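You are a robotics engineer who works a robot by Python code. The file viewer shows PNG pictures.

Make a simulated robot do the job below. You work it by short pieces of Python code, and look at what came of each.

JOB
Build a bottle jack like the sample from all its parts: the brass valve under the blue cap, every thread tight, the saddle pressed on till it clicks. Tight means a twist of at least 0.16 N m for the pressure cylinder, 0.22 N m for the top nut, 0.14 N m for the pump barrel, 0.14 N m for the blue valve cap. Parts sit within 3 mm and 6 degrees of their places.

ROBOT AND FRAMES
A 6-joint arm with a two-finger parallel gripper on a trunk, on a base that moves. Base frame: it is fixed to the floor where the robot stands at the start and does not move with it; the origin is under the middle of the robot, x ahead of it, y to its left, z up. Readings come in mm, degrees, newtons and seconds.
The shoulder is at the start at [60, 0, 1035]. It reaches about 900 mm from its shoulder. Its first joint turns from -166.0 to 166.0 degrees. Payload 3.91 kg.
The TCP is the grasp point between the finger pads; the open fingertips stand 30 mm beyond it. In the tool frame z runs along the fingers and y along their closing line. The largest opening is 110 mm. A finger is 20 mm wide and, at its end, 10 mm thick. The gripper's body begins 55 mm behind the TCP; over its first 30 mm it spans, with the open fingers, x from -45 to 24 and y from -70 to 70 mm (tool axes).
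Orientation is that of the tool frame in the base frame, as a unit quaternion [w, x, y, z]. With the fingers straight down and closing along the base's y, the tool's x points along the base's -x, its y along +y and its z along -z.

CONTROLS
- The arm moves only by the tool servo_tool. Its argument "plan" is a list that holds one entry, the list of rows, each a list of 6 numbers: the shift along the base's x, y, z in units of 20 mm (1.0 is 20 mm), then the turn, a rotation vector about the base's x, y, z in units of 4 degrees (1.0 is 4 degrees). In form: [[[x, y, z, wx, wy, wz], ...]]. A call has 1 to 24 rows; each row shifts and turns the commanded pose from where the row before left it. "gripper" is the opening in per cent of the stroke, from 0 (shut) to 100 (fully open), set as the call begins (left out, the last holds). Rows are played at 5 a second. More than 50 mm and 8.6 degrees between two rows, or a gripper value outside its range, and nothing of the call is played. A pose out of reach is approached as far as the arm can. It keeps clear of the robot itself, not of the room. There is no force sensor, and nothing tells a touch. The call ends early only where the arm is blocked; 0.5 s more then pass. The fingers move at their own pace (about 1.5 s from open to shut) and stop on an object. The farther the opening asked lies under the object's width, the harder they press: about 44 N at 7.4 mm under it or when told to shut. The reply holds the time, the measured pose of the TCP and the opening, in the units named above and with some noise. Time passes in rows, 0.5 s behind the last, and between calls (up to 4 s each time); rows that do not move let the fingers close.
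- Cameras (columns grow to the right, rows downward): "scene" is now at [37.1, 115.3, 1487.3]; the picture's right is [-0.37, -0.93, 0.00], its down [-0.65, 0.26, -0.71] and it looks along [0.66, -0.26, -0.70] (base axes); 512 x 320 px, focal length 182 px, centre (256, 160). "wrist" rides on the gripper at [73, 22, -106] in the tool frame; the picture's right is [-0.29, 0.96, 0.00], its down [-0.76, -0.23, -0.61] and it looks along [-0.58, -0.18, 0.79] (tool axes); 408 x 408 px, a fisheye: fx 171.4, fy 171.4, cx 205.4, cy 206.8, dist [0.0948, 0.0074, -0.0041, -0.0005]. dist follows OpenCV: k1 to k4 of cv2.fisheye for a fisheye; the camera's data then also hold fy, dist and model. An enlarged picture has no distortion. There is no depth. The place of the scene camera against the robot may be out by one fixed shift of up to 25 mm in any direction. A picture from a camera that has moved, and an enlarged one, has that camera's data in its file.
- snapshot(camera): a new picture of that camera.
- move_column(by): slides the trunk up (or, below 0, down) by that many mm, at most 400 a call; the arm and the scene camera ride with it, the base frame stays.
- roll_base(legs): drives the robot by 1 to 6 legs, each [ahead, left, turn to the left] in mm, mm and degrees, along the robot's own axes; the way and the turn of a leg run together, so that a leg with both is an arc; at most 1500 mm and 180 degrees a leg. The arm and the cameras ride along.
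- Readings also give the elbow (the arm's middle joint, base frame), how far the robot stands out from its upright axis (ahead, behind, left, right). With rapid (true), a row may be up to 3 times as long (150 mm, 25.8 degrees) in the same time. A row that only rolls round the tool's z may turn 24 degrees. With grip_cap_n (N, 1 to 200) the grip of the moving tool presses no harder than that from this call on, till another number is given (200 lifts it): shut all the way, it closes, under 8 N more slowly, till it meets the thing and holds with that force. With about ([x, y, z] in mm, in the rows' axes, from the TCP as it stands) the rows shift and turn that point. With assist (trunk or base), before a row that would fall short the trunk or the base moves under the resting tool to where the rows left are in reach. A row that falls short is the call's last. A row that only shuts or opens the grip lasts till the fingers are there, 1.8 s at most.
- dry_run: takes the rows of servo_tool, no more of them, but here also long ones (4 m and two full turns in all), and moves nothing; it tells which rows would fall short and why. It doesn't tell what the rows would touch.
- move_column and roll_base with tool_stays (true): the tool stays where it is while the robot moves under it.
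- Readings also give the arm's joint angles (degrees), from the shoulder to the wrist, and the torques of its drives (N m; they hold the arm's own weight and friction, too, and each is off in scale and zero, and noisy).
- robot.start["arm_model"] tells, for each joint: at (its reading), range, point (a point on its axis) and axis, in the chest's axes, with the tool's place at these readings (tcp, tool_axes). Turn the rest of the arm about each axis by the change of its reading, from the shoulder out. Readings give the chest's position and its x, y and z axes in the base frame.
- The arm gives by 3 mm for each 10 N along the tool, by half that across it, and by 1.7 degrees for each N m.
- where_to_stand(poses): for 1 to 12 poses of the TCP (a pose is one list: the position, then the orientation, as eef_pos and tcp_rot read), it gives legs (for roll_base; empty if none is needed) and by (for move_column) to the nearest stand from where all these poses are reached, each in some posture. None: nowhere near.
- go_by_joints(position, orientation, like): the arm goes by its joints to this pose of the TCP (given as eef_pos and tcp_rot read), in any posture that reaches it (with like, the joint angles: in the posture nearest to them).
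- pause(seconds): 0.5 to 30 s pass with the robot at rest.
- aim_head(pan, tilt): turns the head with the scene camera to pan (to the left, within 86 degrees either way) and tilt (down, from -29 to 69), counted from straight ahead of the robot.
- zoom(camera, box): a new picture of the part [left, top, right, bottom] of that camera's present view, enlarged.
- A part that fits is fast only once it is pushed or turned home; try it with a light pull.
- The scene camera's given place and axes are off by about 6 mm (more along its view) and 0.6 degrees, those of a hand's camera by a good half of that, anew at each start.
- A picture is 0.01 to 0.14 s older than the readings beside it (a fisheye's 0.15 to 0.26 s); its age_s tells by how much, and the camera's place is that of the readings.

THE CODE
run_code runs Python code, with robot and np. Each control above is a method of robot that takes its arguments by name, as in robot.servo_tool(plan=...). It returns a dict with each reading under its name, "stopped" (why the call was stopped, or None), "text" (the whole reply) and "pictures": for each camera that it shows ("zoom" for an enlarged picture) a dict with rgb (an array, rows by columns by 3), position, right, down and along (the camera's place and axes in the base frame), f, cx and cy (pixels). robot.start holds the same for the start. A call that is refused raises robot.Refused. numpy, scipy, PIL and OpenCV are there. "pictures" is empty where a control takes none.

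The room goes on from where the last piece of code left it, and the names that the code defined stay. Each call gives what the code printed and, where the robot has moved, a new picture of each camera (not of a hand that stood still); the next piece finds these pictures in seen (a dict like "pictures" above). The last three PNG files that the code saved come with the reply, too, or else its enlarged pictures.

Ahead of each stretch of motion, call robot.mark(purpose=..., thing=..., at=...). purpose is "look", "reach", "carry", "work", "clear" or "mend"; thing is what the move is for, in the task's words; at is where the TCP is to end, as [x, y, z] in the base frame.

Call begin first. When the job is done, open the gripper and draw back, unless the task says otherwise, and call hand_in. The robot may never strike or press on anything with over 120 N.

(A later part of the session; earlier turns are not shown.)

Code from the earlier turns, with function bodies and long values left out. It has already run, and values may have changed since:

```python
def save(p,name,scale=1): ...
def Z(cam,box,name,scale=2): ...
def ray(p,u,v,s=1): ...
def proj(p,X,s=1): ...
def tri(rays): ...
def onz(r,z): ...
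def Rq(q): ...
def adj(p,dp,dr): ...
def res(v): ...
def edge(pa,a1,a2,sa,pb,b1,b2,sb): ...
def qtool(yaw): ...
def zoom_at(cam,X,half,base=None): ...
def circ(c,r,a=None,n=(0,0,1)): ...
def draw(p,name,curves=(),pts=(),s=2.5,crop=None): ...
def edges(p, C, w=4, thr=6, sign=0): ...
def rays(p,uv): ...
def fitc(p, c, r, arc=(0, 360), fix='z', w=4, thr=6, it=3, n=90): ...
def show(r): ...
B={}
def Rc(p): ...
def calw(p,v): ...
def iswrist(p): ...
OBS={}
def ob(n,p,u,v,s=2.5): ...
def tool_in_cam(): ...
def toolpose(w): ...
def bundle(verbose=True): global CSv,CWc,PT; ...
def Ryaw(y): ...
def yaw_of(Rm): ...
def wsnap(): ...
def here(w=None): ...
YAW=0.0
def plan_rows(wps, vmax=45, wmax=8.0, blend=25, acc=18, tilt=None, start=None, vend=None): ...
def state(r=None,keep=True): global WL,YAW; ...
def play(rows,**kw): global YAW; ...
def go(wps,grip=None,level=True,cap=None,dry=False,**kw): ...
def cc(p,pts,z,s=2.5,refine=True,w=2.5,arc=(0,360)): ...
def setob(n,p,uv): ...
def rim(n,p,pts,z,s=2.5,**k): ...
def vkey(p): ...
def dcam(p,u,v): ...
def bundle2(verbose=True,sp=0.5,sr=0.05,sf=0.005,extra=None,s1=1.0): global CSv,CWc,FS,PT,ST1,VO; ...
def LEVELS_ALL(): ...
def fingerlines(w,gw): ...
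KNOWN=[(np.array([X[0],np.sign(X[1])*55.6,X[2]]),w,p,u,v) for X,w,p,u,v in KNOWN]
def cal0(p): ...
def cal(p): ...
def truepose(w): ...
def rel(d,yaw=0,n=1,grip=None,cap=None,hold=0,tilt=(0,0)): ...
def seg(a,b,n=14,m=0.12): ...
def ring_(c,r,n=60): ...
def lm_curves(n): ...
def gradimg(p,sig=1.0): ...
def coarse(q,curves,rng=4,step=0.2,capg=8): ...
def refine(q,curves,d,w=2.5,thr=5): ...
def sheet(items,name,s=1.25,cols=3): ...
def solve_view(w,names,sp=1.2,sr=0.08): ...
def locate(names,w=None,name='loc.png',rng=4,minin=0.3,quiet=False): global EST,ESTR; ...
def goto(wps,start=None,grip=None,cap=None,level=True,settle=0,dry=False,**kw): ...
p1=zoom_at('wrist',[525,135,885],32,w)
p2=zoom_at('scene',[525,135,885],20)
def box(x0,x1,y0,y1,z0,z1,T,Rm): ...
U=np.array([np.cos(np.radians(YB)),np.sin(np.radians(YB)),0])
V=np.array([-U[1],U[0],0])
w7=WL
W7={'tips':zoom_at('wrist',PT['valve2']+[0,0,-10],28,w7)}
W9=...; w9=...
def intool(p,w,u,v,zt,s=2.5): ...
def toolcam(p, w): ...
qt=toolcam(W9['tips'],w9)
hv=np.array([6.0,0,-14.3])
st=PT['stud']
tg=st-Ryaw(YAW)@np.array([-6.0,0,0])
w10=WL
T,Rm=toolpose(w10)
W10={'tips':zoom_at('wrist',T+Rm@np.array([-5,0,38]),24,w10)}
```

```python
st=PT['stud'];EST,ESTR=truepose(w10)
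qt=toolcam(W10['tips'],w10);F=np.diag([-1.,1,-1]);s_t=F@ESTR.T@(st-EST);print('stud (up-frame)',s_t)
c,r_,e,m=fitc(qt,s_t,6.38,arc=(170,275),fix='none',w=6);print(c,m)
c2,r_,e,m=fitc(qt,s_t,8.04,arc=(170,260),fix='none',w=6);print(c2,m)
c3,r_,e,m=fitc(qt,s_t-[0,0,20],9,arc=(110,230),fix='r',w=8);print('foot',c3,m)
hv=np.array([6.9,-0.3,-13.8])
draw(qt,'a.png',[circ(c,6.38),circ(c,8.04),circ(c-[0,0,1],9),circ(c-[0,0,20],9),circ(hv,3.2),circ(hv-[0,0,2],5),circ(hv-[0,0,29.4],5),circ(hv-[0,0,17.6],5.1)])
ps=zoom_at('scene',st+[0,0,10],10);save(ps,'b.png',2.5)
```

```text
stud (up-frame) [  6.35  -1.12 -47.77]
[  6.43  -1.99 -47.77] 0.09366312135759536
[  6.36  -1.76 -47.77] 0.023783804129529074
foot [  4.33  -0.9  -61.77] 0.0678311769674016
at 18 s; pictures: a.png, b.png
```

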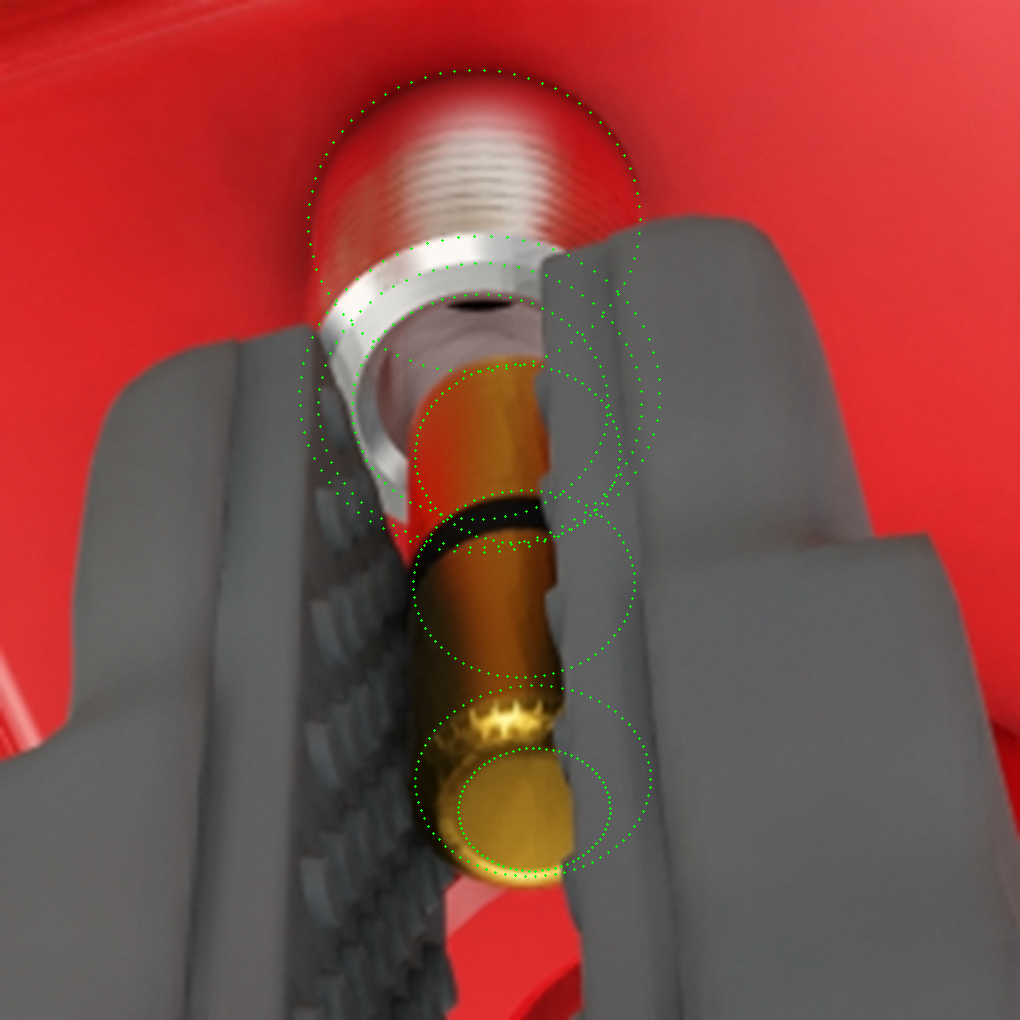

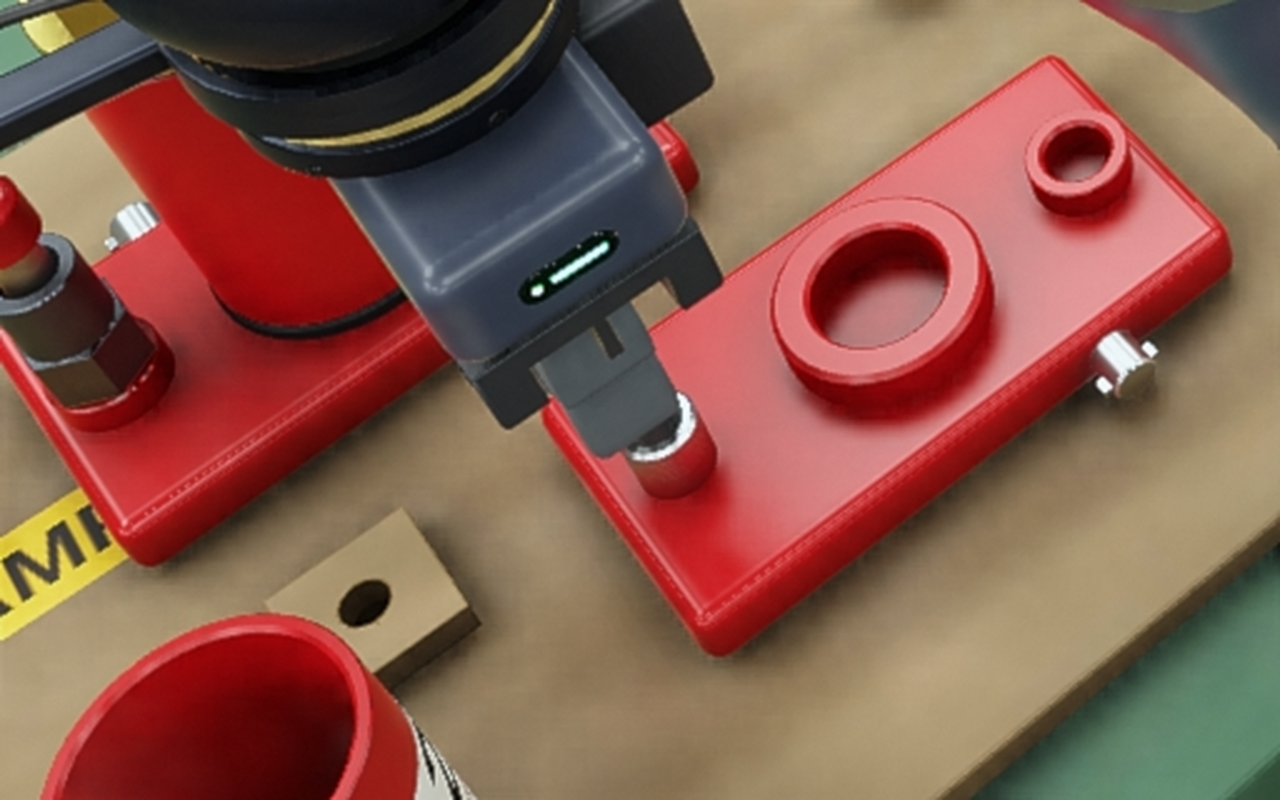

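```python
robot.mark(purpose='carry',thing='brass valve',at=[529,110,941])
rows=np.zeros((5,6));rows[0,:3]=-1.3*U+[0,0,-1.5];rows[1,2]=-2.5;rows[2,2]=-4;rows[3,2]=-5;rows[4,2]=-3;rows[:,:3]/=20
r=play(rows);state(r)
w11=WL;T,Rm=toolpose(w11);W11={'tips':zoom_at('wrist',T+Rm@np.array([-5,0,32]),24,w11)};save(W11['tips'],'a.png',2.5)
locate(['sleeve top','vNR'],name=None)
```

```text
t 18.9 stop None eef [529.5, 107.9, 944.3] w 8.7 q [-35.8, 33.0, 0.0, 89.8, 0.0, 57.3, 103.3] tq [1.79, -13.63, -0.03, -6.24, 0.17, 0.02, -0.02] chest z 1034.3
   TCP [528.31 108.8  943.77] yaw -67.42 tilt [-0.14  0.06]
   sleeve top [-0.01 -0.18] in 0.67; vNR [-0.51 -0.16] in 0.50
   view offset [ 1.25 -0.53  0.68 -0.01 -0.01  0.  ] sd [0.29 0.25 0.46]
   TRUE TCP [529.58 108.24 944.47] yaw -67.42 tilt [-0.15  0.04]
at 19 s; pictures: scene, wrist, a.png
```

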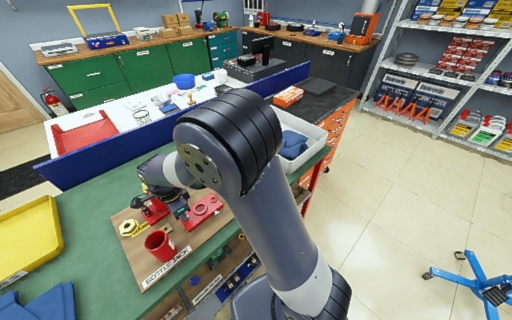

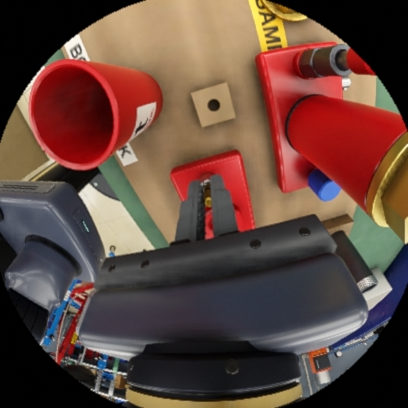

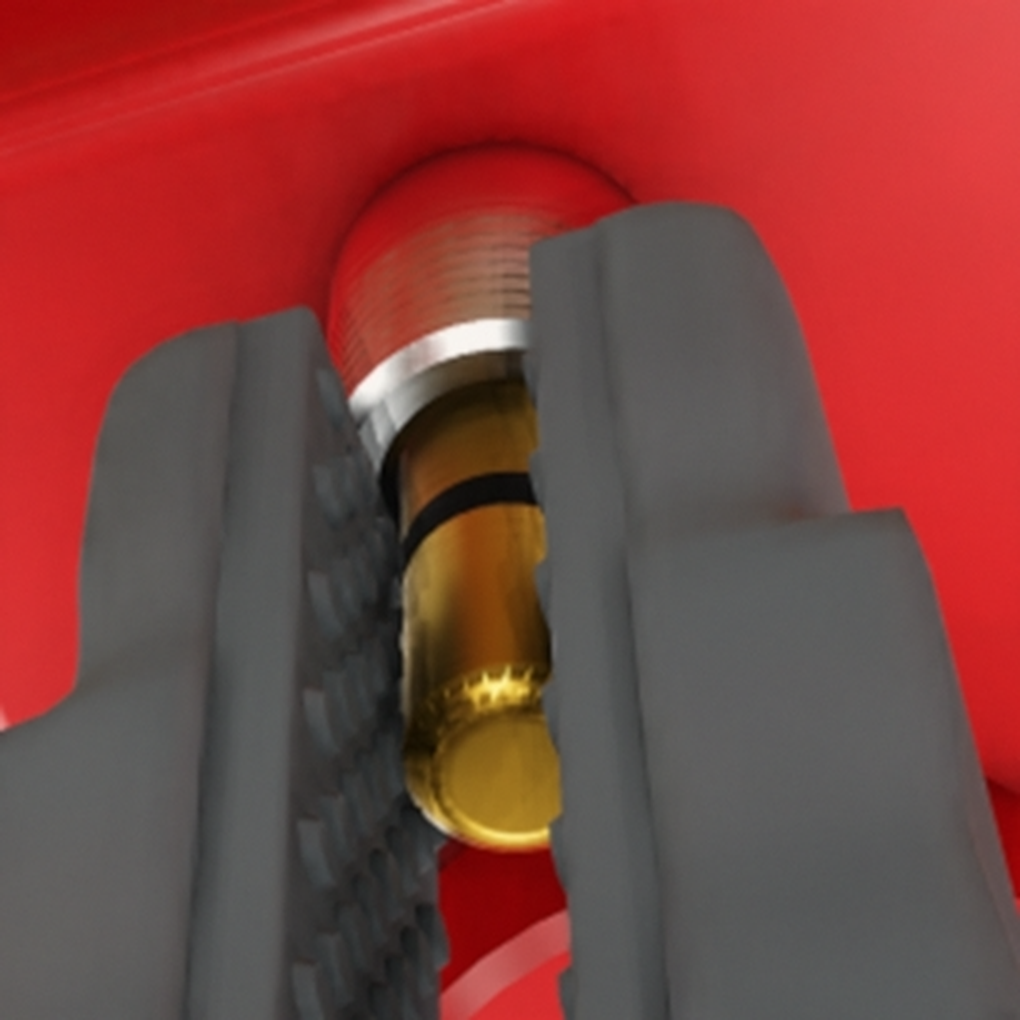

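```python
robot.mark(purpose='clear',thing='brass valve',at=[529,108,944])
r=rel([0,0,0],grip=20)
w12=WL;T,Rm=toolpose(w12);W12={'tips':zoom_at('wrist',T+Rm@np.array([-5,0,32]),24,w12)}
locate(['stud','sleeve top','vNR'],name=None)
draw(cal(W12['tips']),'a.png',[circ(st+[0,0,10],3.2),circ(st+[0,0,8],5),circ(st,8.04)])
```

```text
t 19.5 stop None eef [529.6, 107.9, 944.7] w 19.7 q [-35.8, 33.0, 0.0, 89.7, 0.0, 57.4, 103.3] tq [1.55, -13.23, 0.02, -6.44, 0.11, 0.03, 0.01] chest z 1034.3
   TCP [528.54 108.79 944.15] yaw -67.43 tilt [-0.19  0.09]
   stud [-0.52 -0.38] in 0.70; sleeve top [0.27 0.15] in 0.62; vNR [0.13 0.57] in 0.50
   view offset [ 0.85 -0.56 -1.68  0.    0.01  0.08] sd [0.33 0.32 0.6 ]
   TRUE TCP [529.49 108.26 942.46] yaw -67.34 tilt [-0.19  0.1 ]
at 20 s; pictures: scene, wrist, a.png
```

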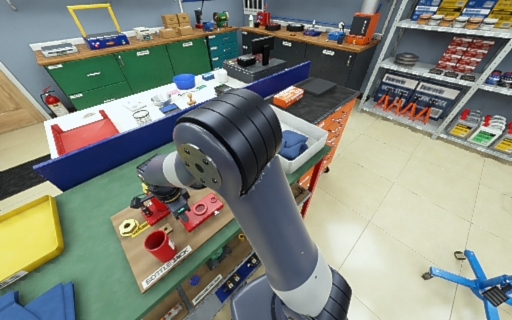

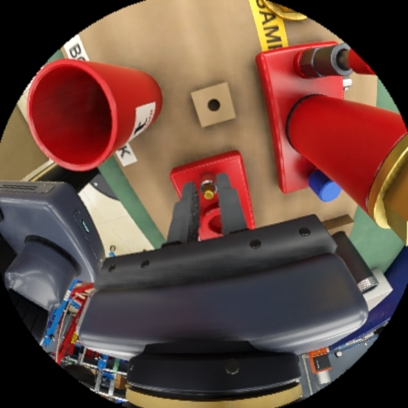

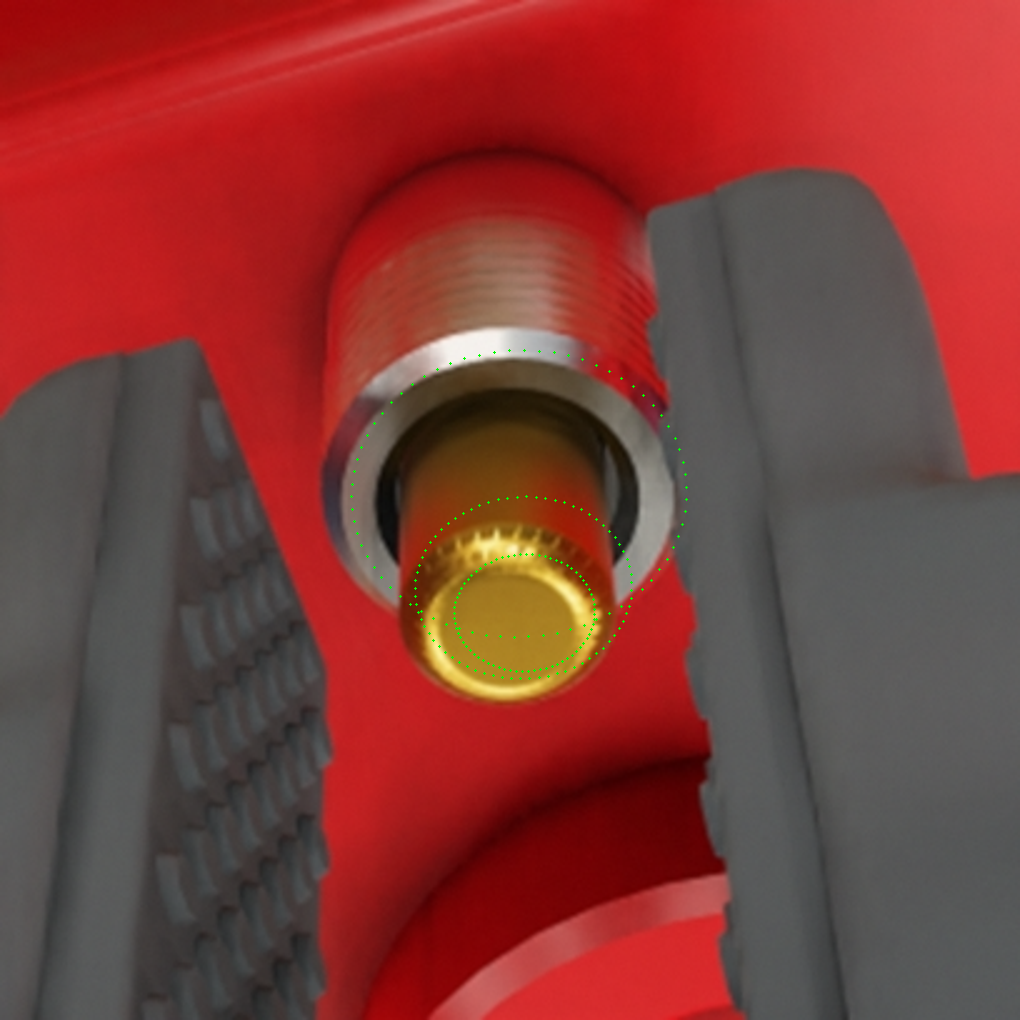

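```python
T,Rm=truepose(w12)
pg=zoom_at('scene',T+Rm@np.array([-15,0,-75]),55)
draw(cal(pg),'a.png',box(-23,23,-55,55,-55,-105,T,Rm)+box(-45,-23,-25,25,-75,-100,T,Rm))
q=cal(B['cyl'])
cp=PT['cap'];cy=PT['cyltop'];rm=PT['ramtop']
print(cp,cy,rm,PT['barreltop'],PT['plunger'],PT['saddle'])
draw(q,'b.png',[circ(cp,11),circ(cp-[0,0,2],12.5),circ([*cp[:2],870],12.5),circ(cy,15),circ([*cy[:2],889],16),circ(rm,5),circ(rm-[0,0,8],10),circ([*rm[:2],889],10)])
```

```text
[742.56 -39.48 895.09] [756.74  22.8  986.1 ] [ 793.73  -64.63 1008.61] [671.2  -45.35 918.42] [ 702.58 -115.13  933.74] [679.5   28.8  884.57]
at 20 s; pictures: a.png, b.png
```

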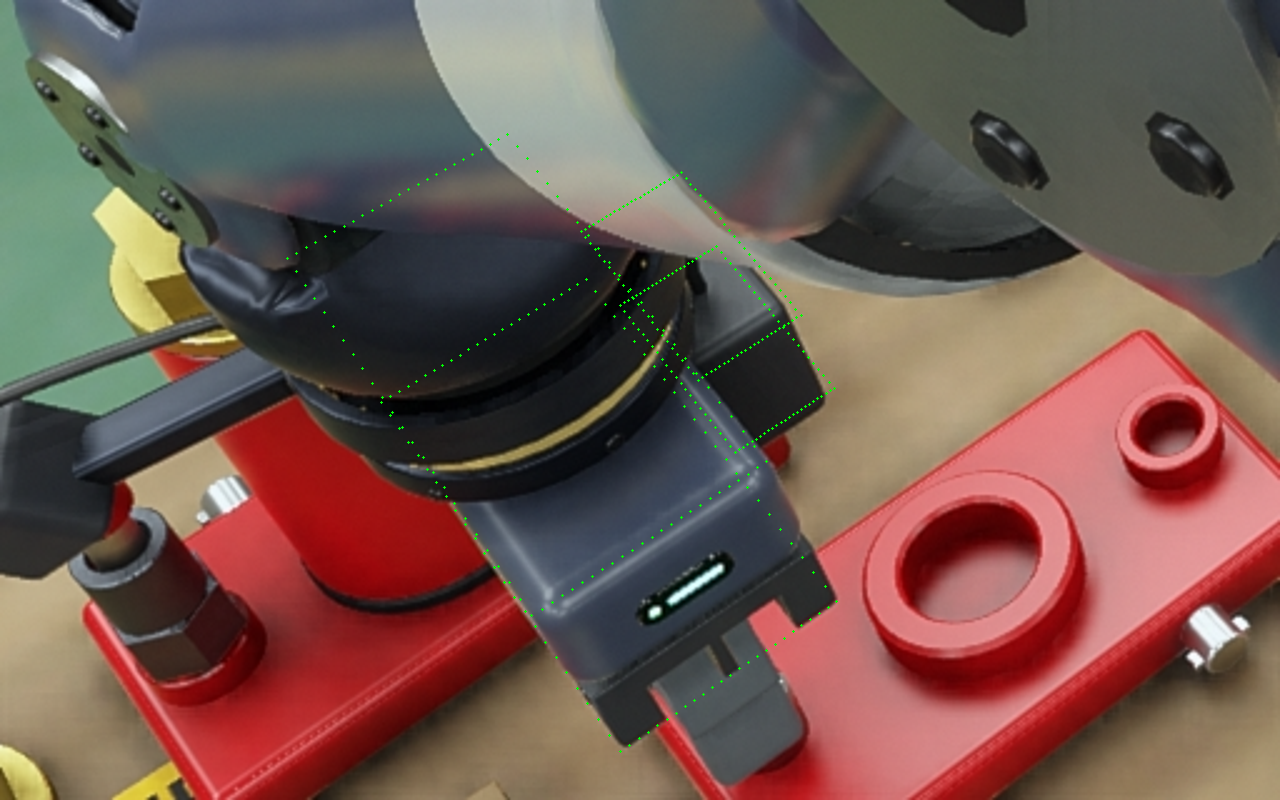

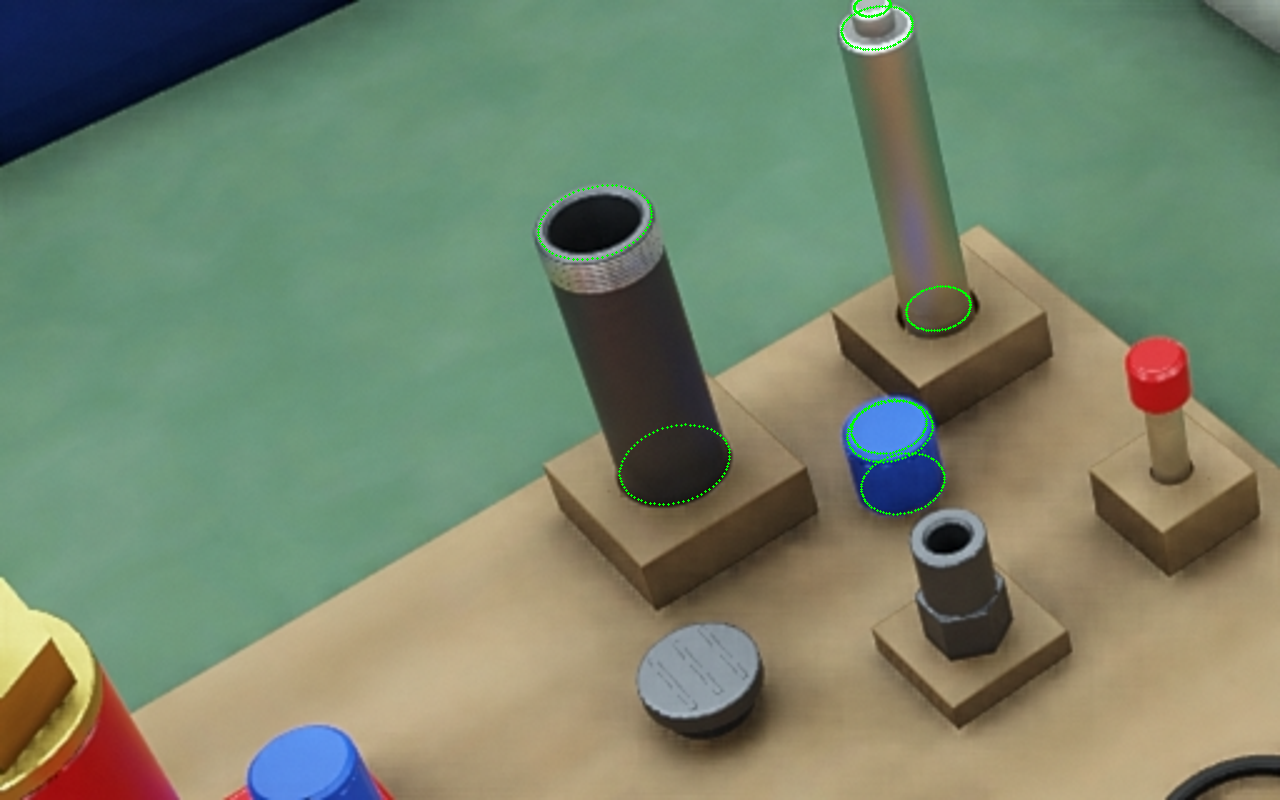

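```python
EST=np.array([529.5,108.3,943.5]);cp=PT['cap']
wps=[(EST[0],EST[1],975,YAW+4),(600,50,1035,15),(cp[0]-8,cp[1],1035,107),(cp[0],cp[1],1005,115)]
goto(wps,dry=True,wmax=8.4,vmax=48,acc=25,vend=14)
robot.mark(purpose='reach',thing='blue valve cap',at=[round(cp[0]),round(cp[1]),1005])
rows=plan_rows(wps,start=list(EST)+[YAW],wmax=8.4,vmax=48,acc=25,vend=14);print(len(rows),np.abs(rows[:,5]).max()*4)
```

```text
25 every row is in reach
25 8.118005253450093
at 20 s; pictures: scene, wrist
```

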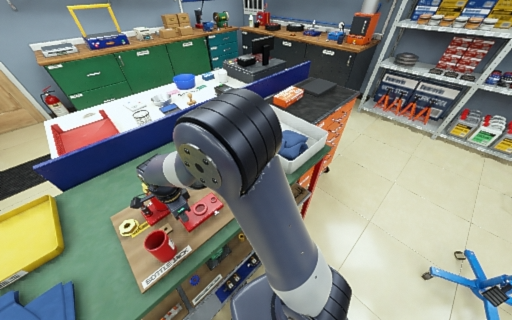

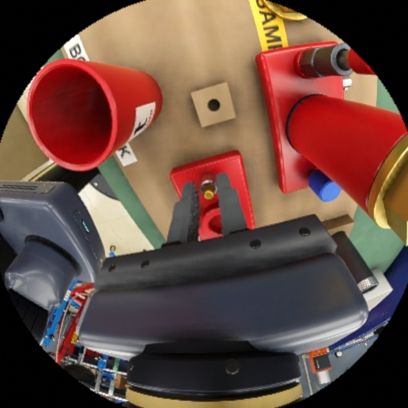

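```python
wps=[(EST[0],EST[1],975,YAW+6),(600,50,1035,15),(cp[0]-8,cp[1],1035,107),(cp[0],cp[1],1005,115)]
rows=plan_rows(wps,start=list(EST)+[YAW],wmax=8.55,vmax=48,acc=28,vend=18);print(len(rows),np.abs(rows[:,5]).max()*4)
robot.mark(purpose='reach',thing='blue valve cap',at=[round(cp[0]),round(cp[1]),1005])
r=goto(wps,grip=38,wmax=8.55,vmax=48,acc=28,vend=18,level=False)
w13=WL;W13={}
for n,(X,h) in dict(cap=(cp,40),ram=(PT['ramtop']-[0,0,10],25),cyl=(PT['cyltop'],25),barrel=(PT['barreltop']-[0,0,25],40),plunger=(PT['plunger']-[0,0,25],40)).items():
    W13[n]=zoom_at('wrist',X,h,w13)
save(W13['cap'],'a.png',2.5);save(W13['ram'],'b.png',2.5);save(W13['cyl'],'c.png',2.5)
```

```text
24 8.260786185707346
rows 24 aim [ 742.56  -39.48 1005.    115.  ]
t 25.1 stop None eef [742.0, -39.2, 1005.0] w 37.6 q [-11.0, 48.6, 0.0, 51.3, -0.1, 80.0, -103.9] tq [1.52, -19.36, 0.0, -7.56, 0.08, 0.02, 0.06] chest z 1034.8
   TCP [ 742.42  -38.49 1003.61] yaw 114.97 tilt [-0.14 -0.  ]
at 25 s; pictures: scene, wrist, a.png, b.png, c.png
```

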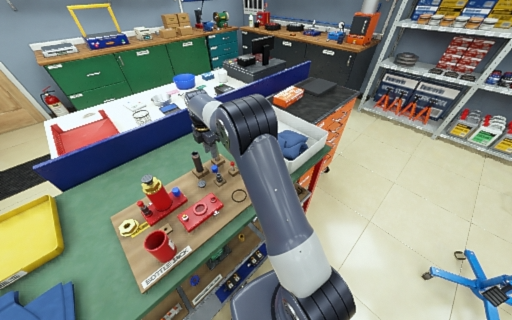

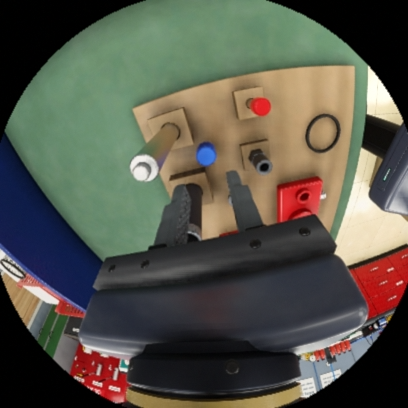

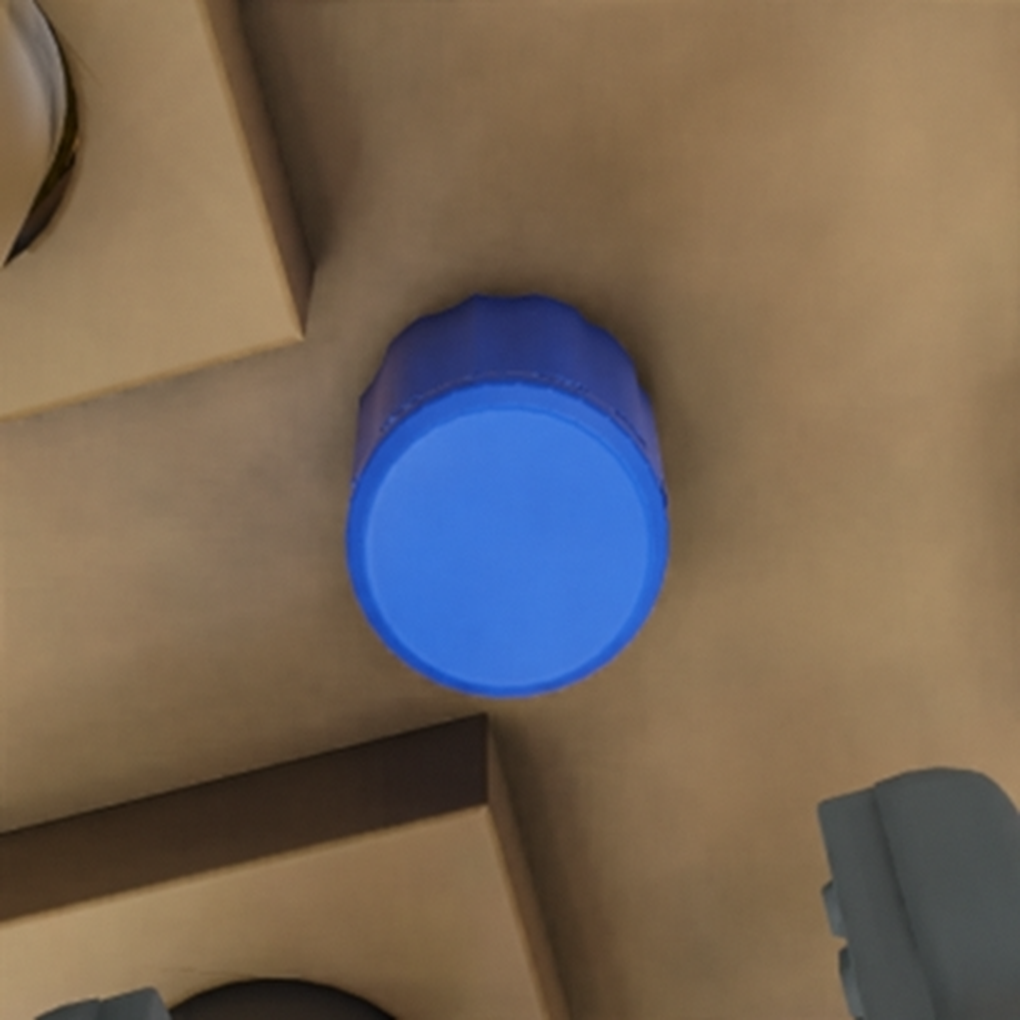

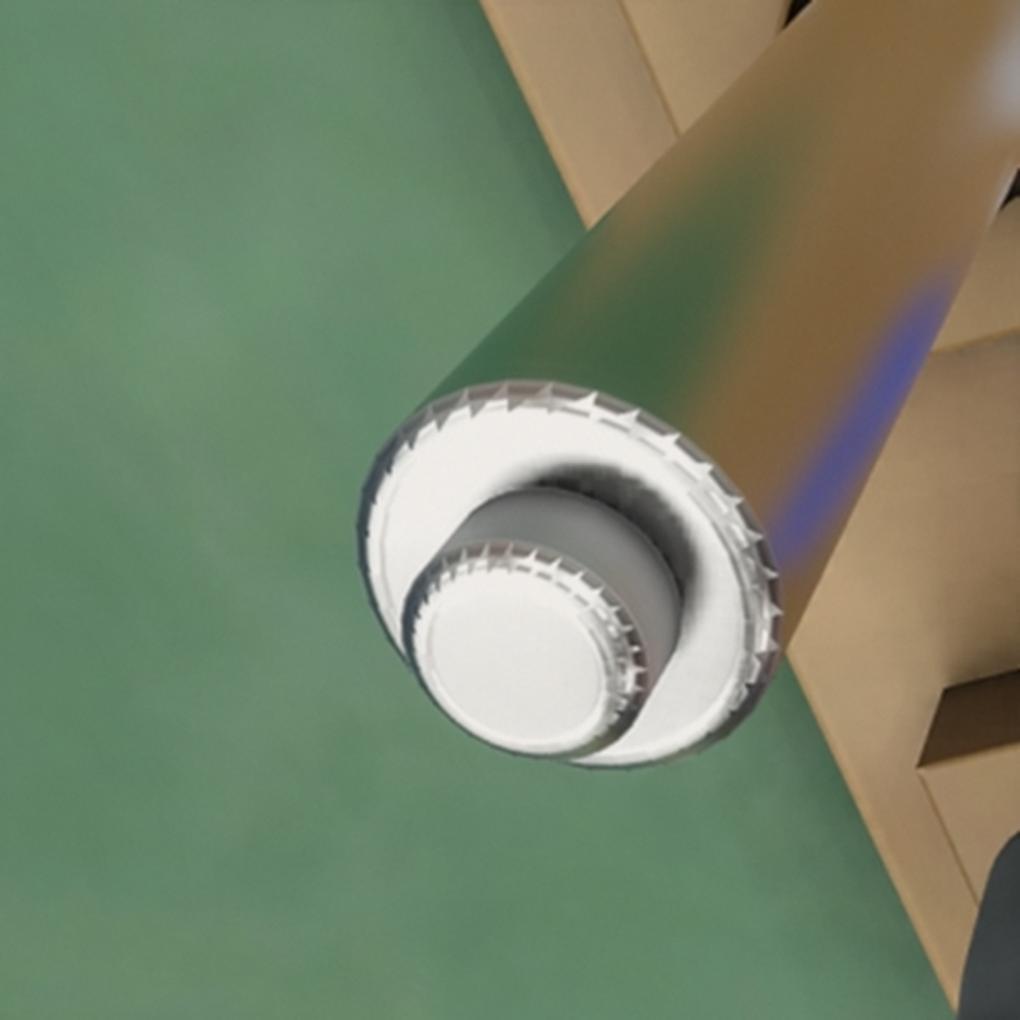

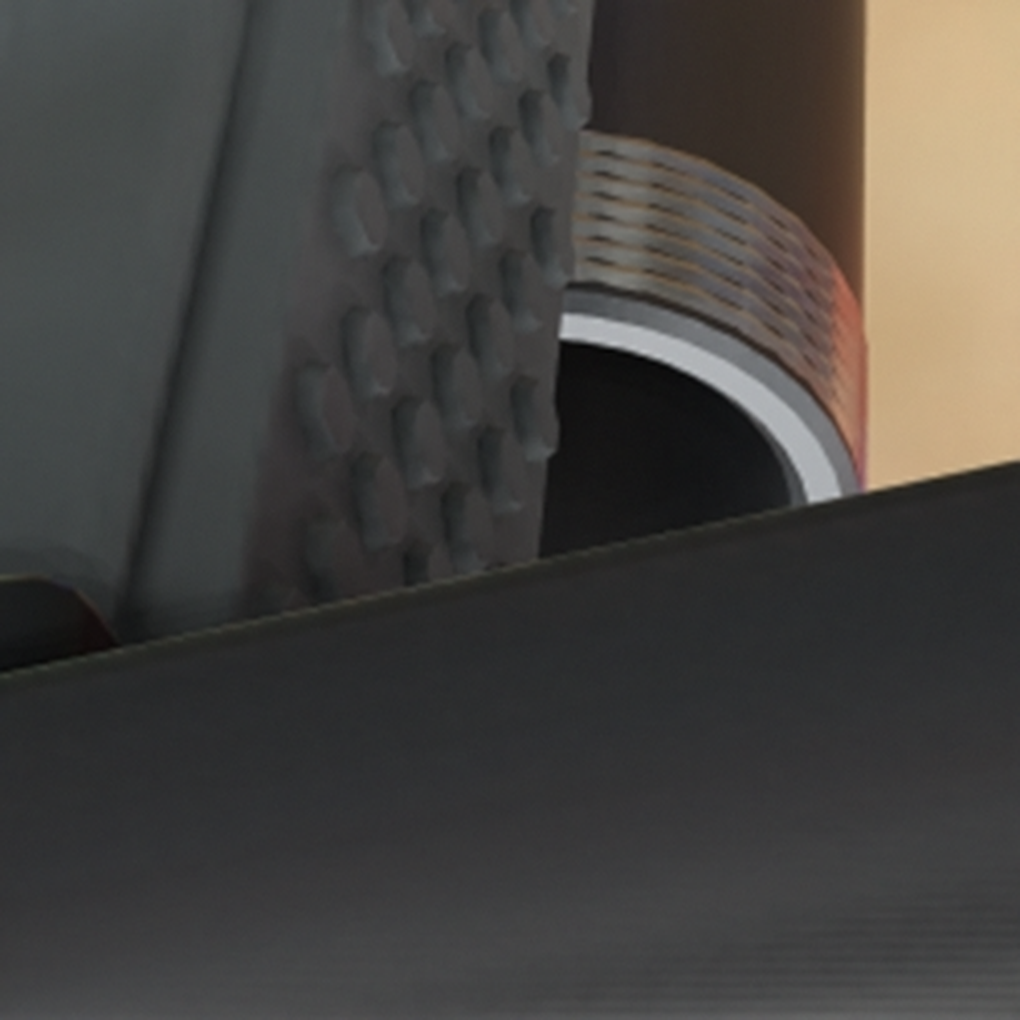

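```python
W13['ring']=zoom_at('wrist',[572,-99,872],40,w13);W13['pboss']=zoom_at('wrist',PT['pboss'],25,w13);W13['ramblk']=zoom_at('wrist',[792,-65,885],40,w13)
save(W13['barrel'],'a.png',2.5);save(W13['plunger'],'b.png',2.5);save(W13['ring'],'c.png',2.5)
```

```text
at 25 s; pictures: a.png, b.png, c.png
```

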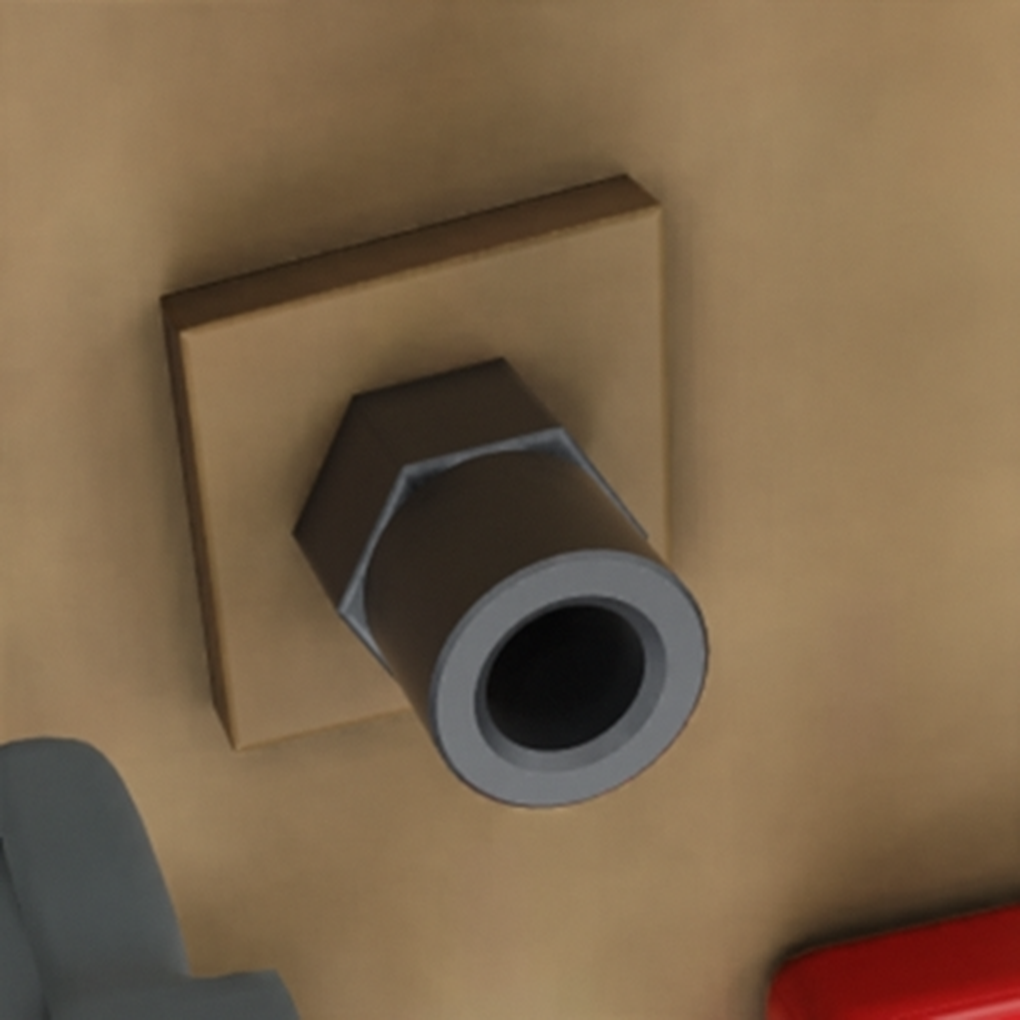

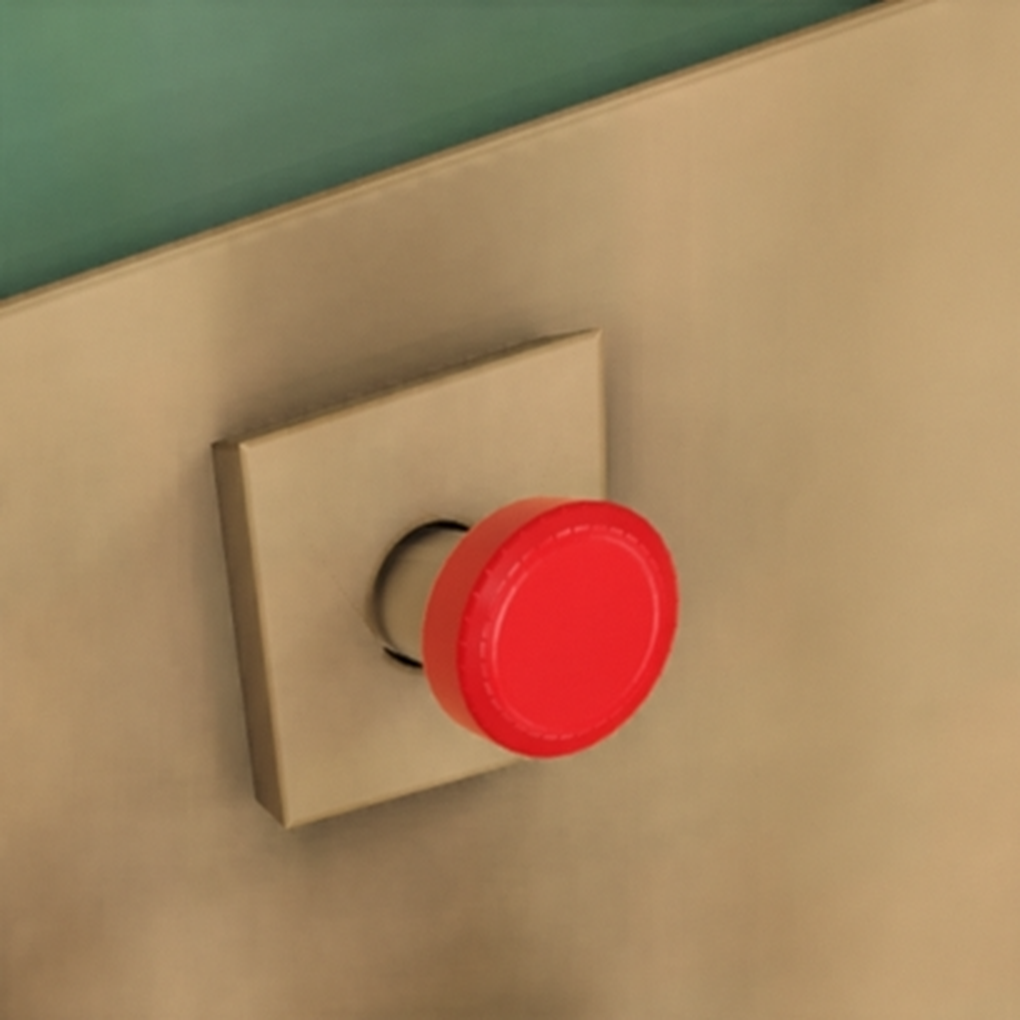

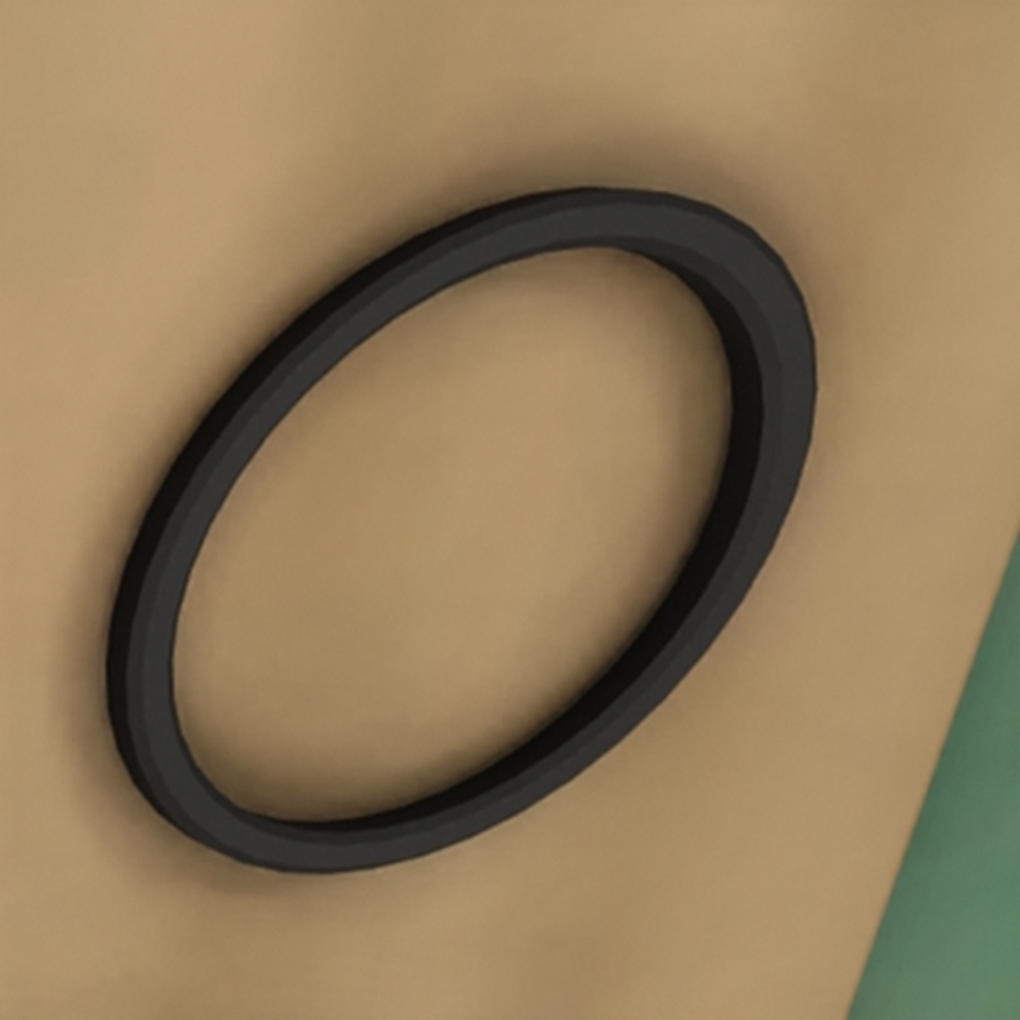

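```python
save(W13['pboss'],'a.png',2.5);save(W13['ramblk'],'b.png',2.5)
S13={'base':zoom_at('scene',[546,60,900],20),'cyl':zoom_at('scene',[750,0,960],20)};save(S13['cyl'],'c.png',2.5)
```

```text
at 25 s; pictures: a.png, b.png, c.png
```

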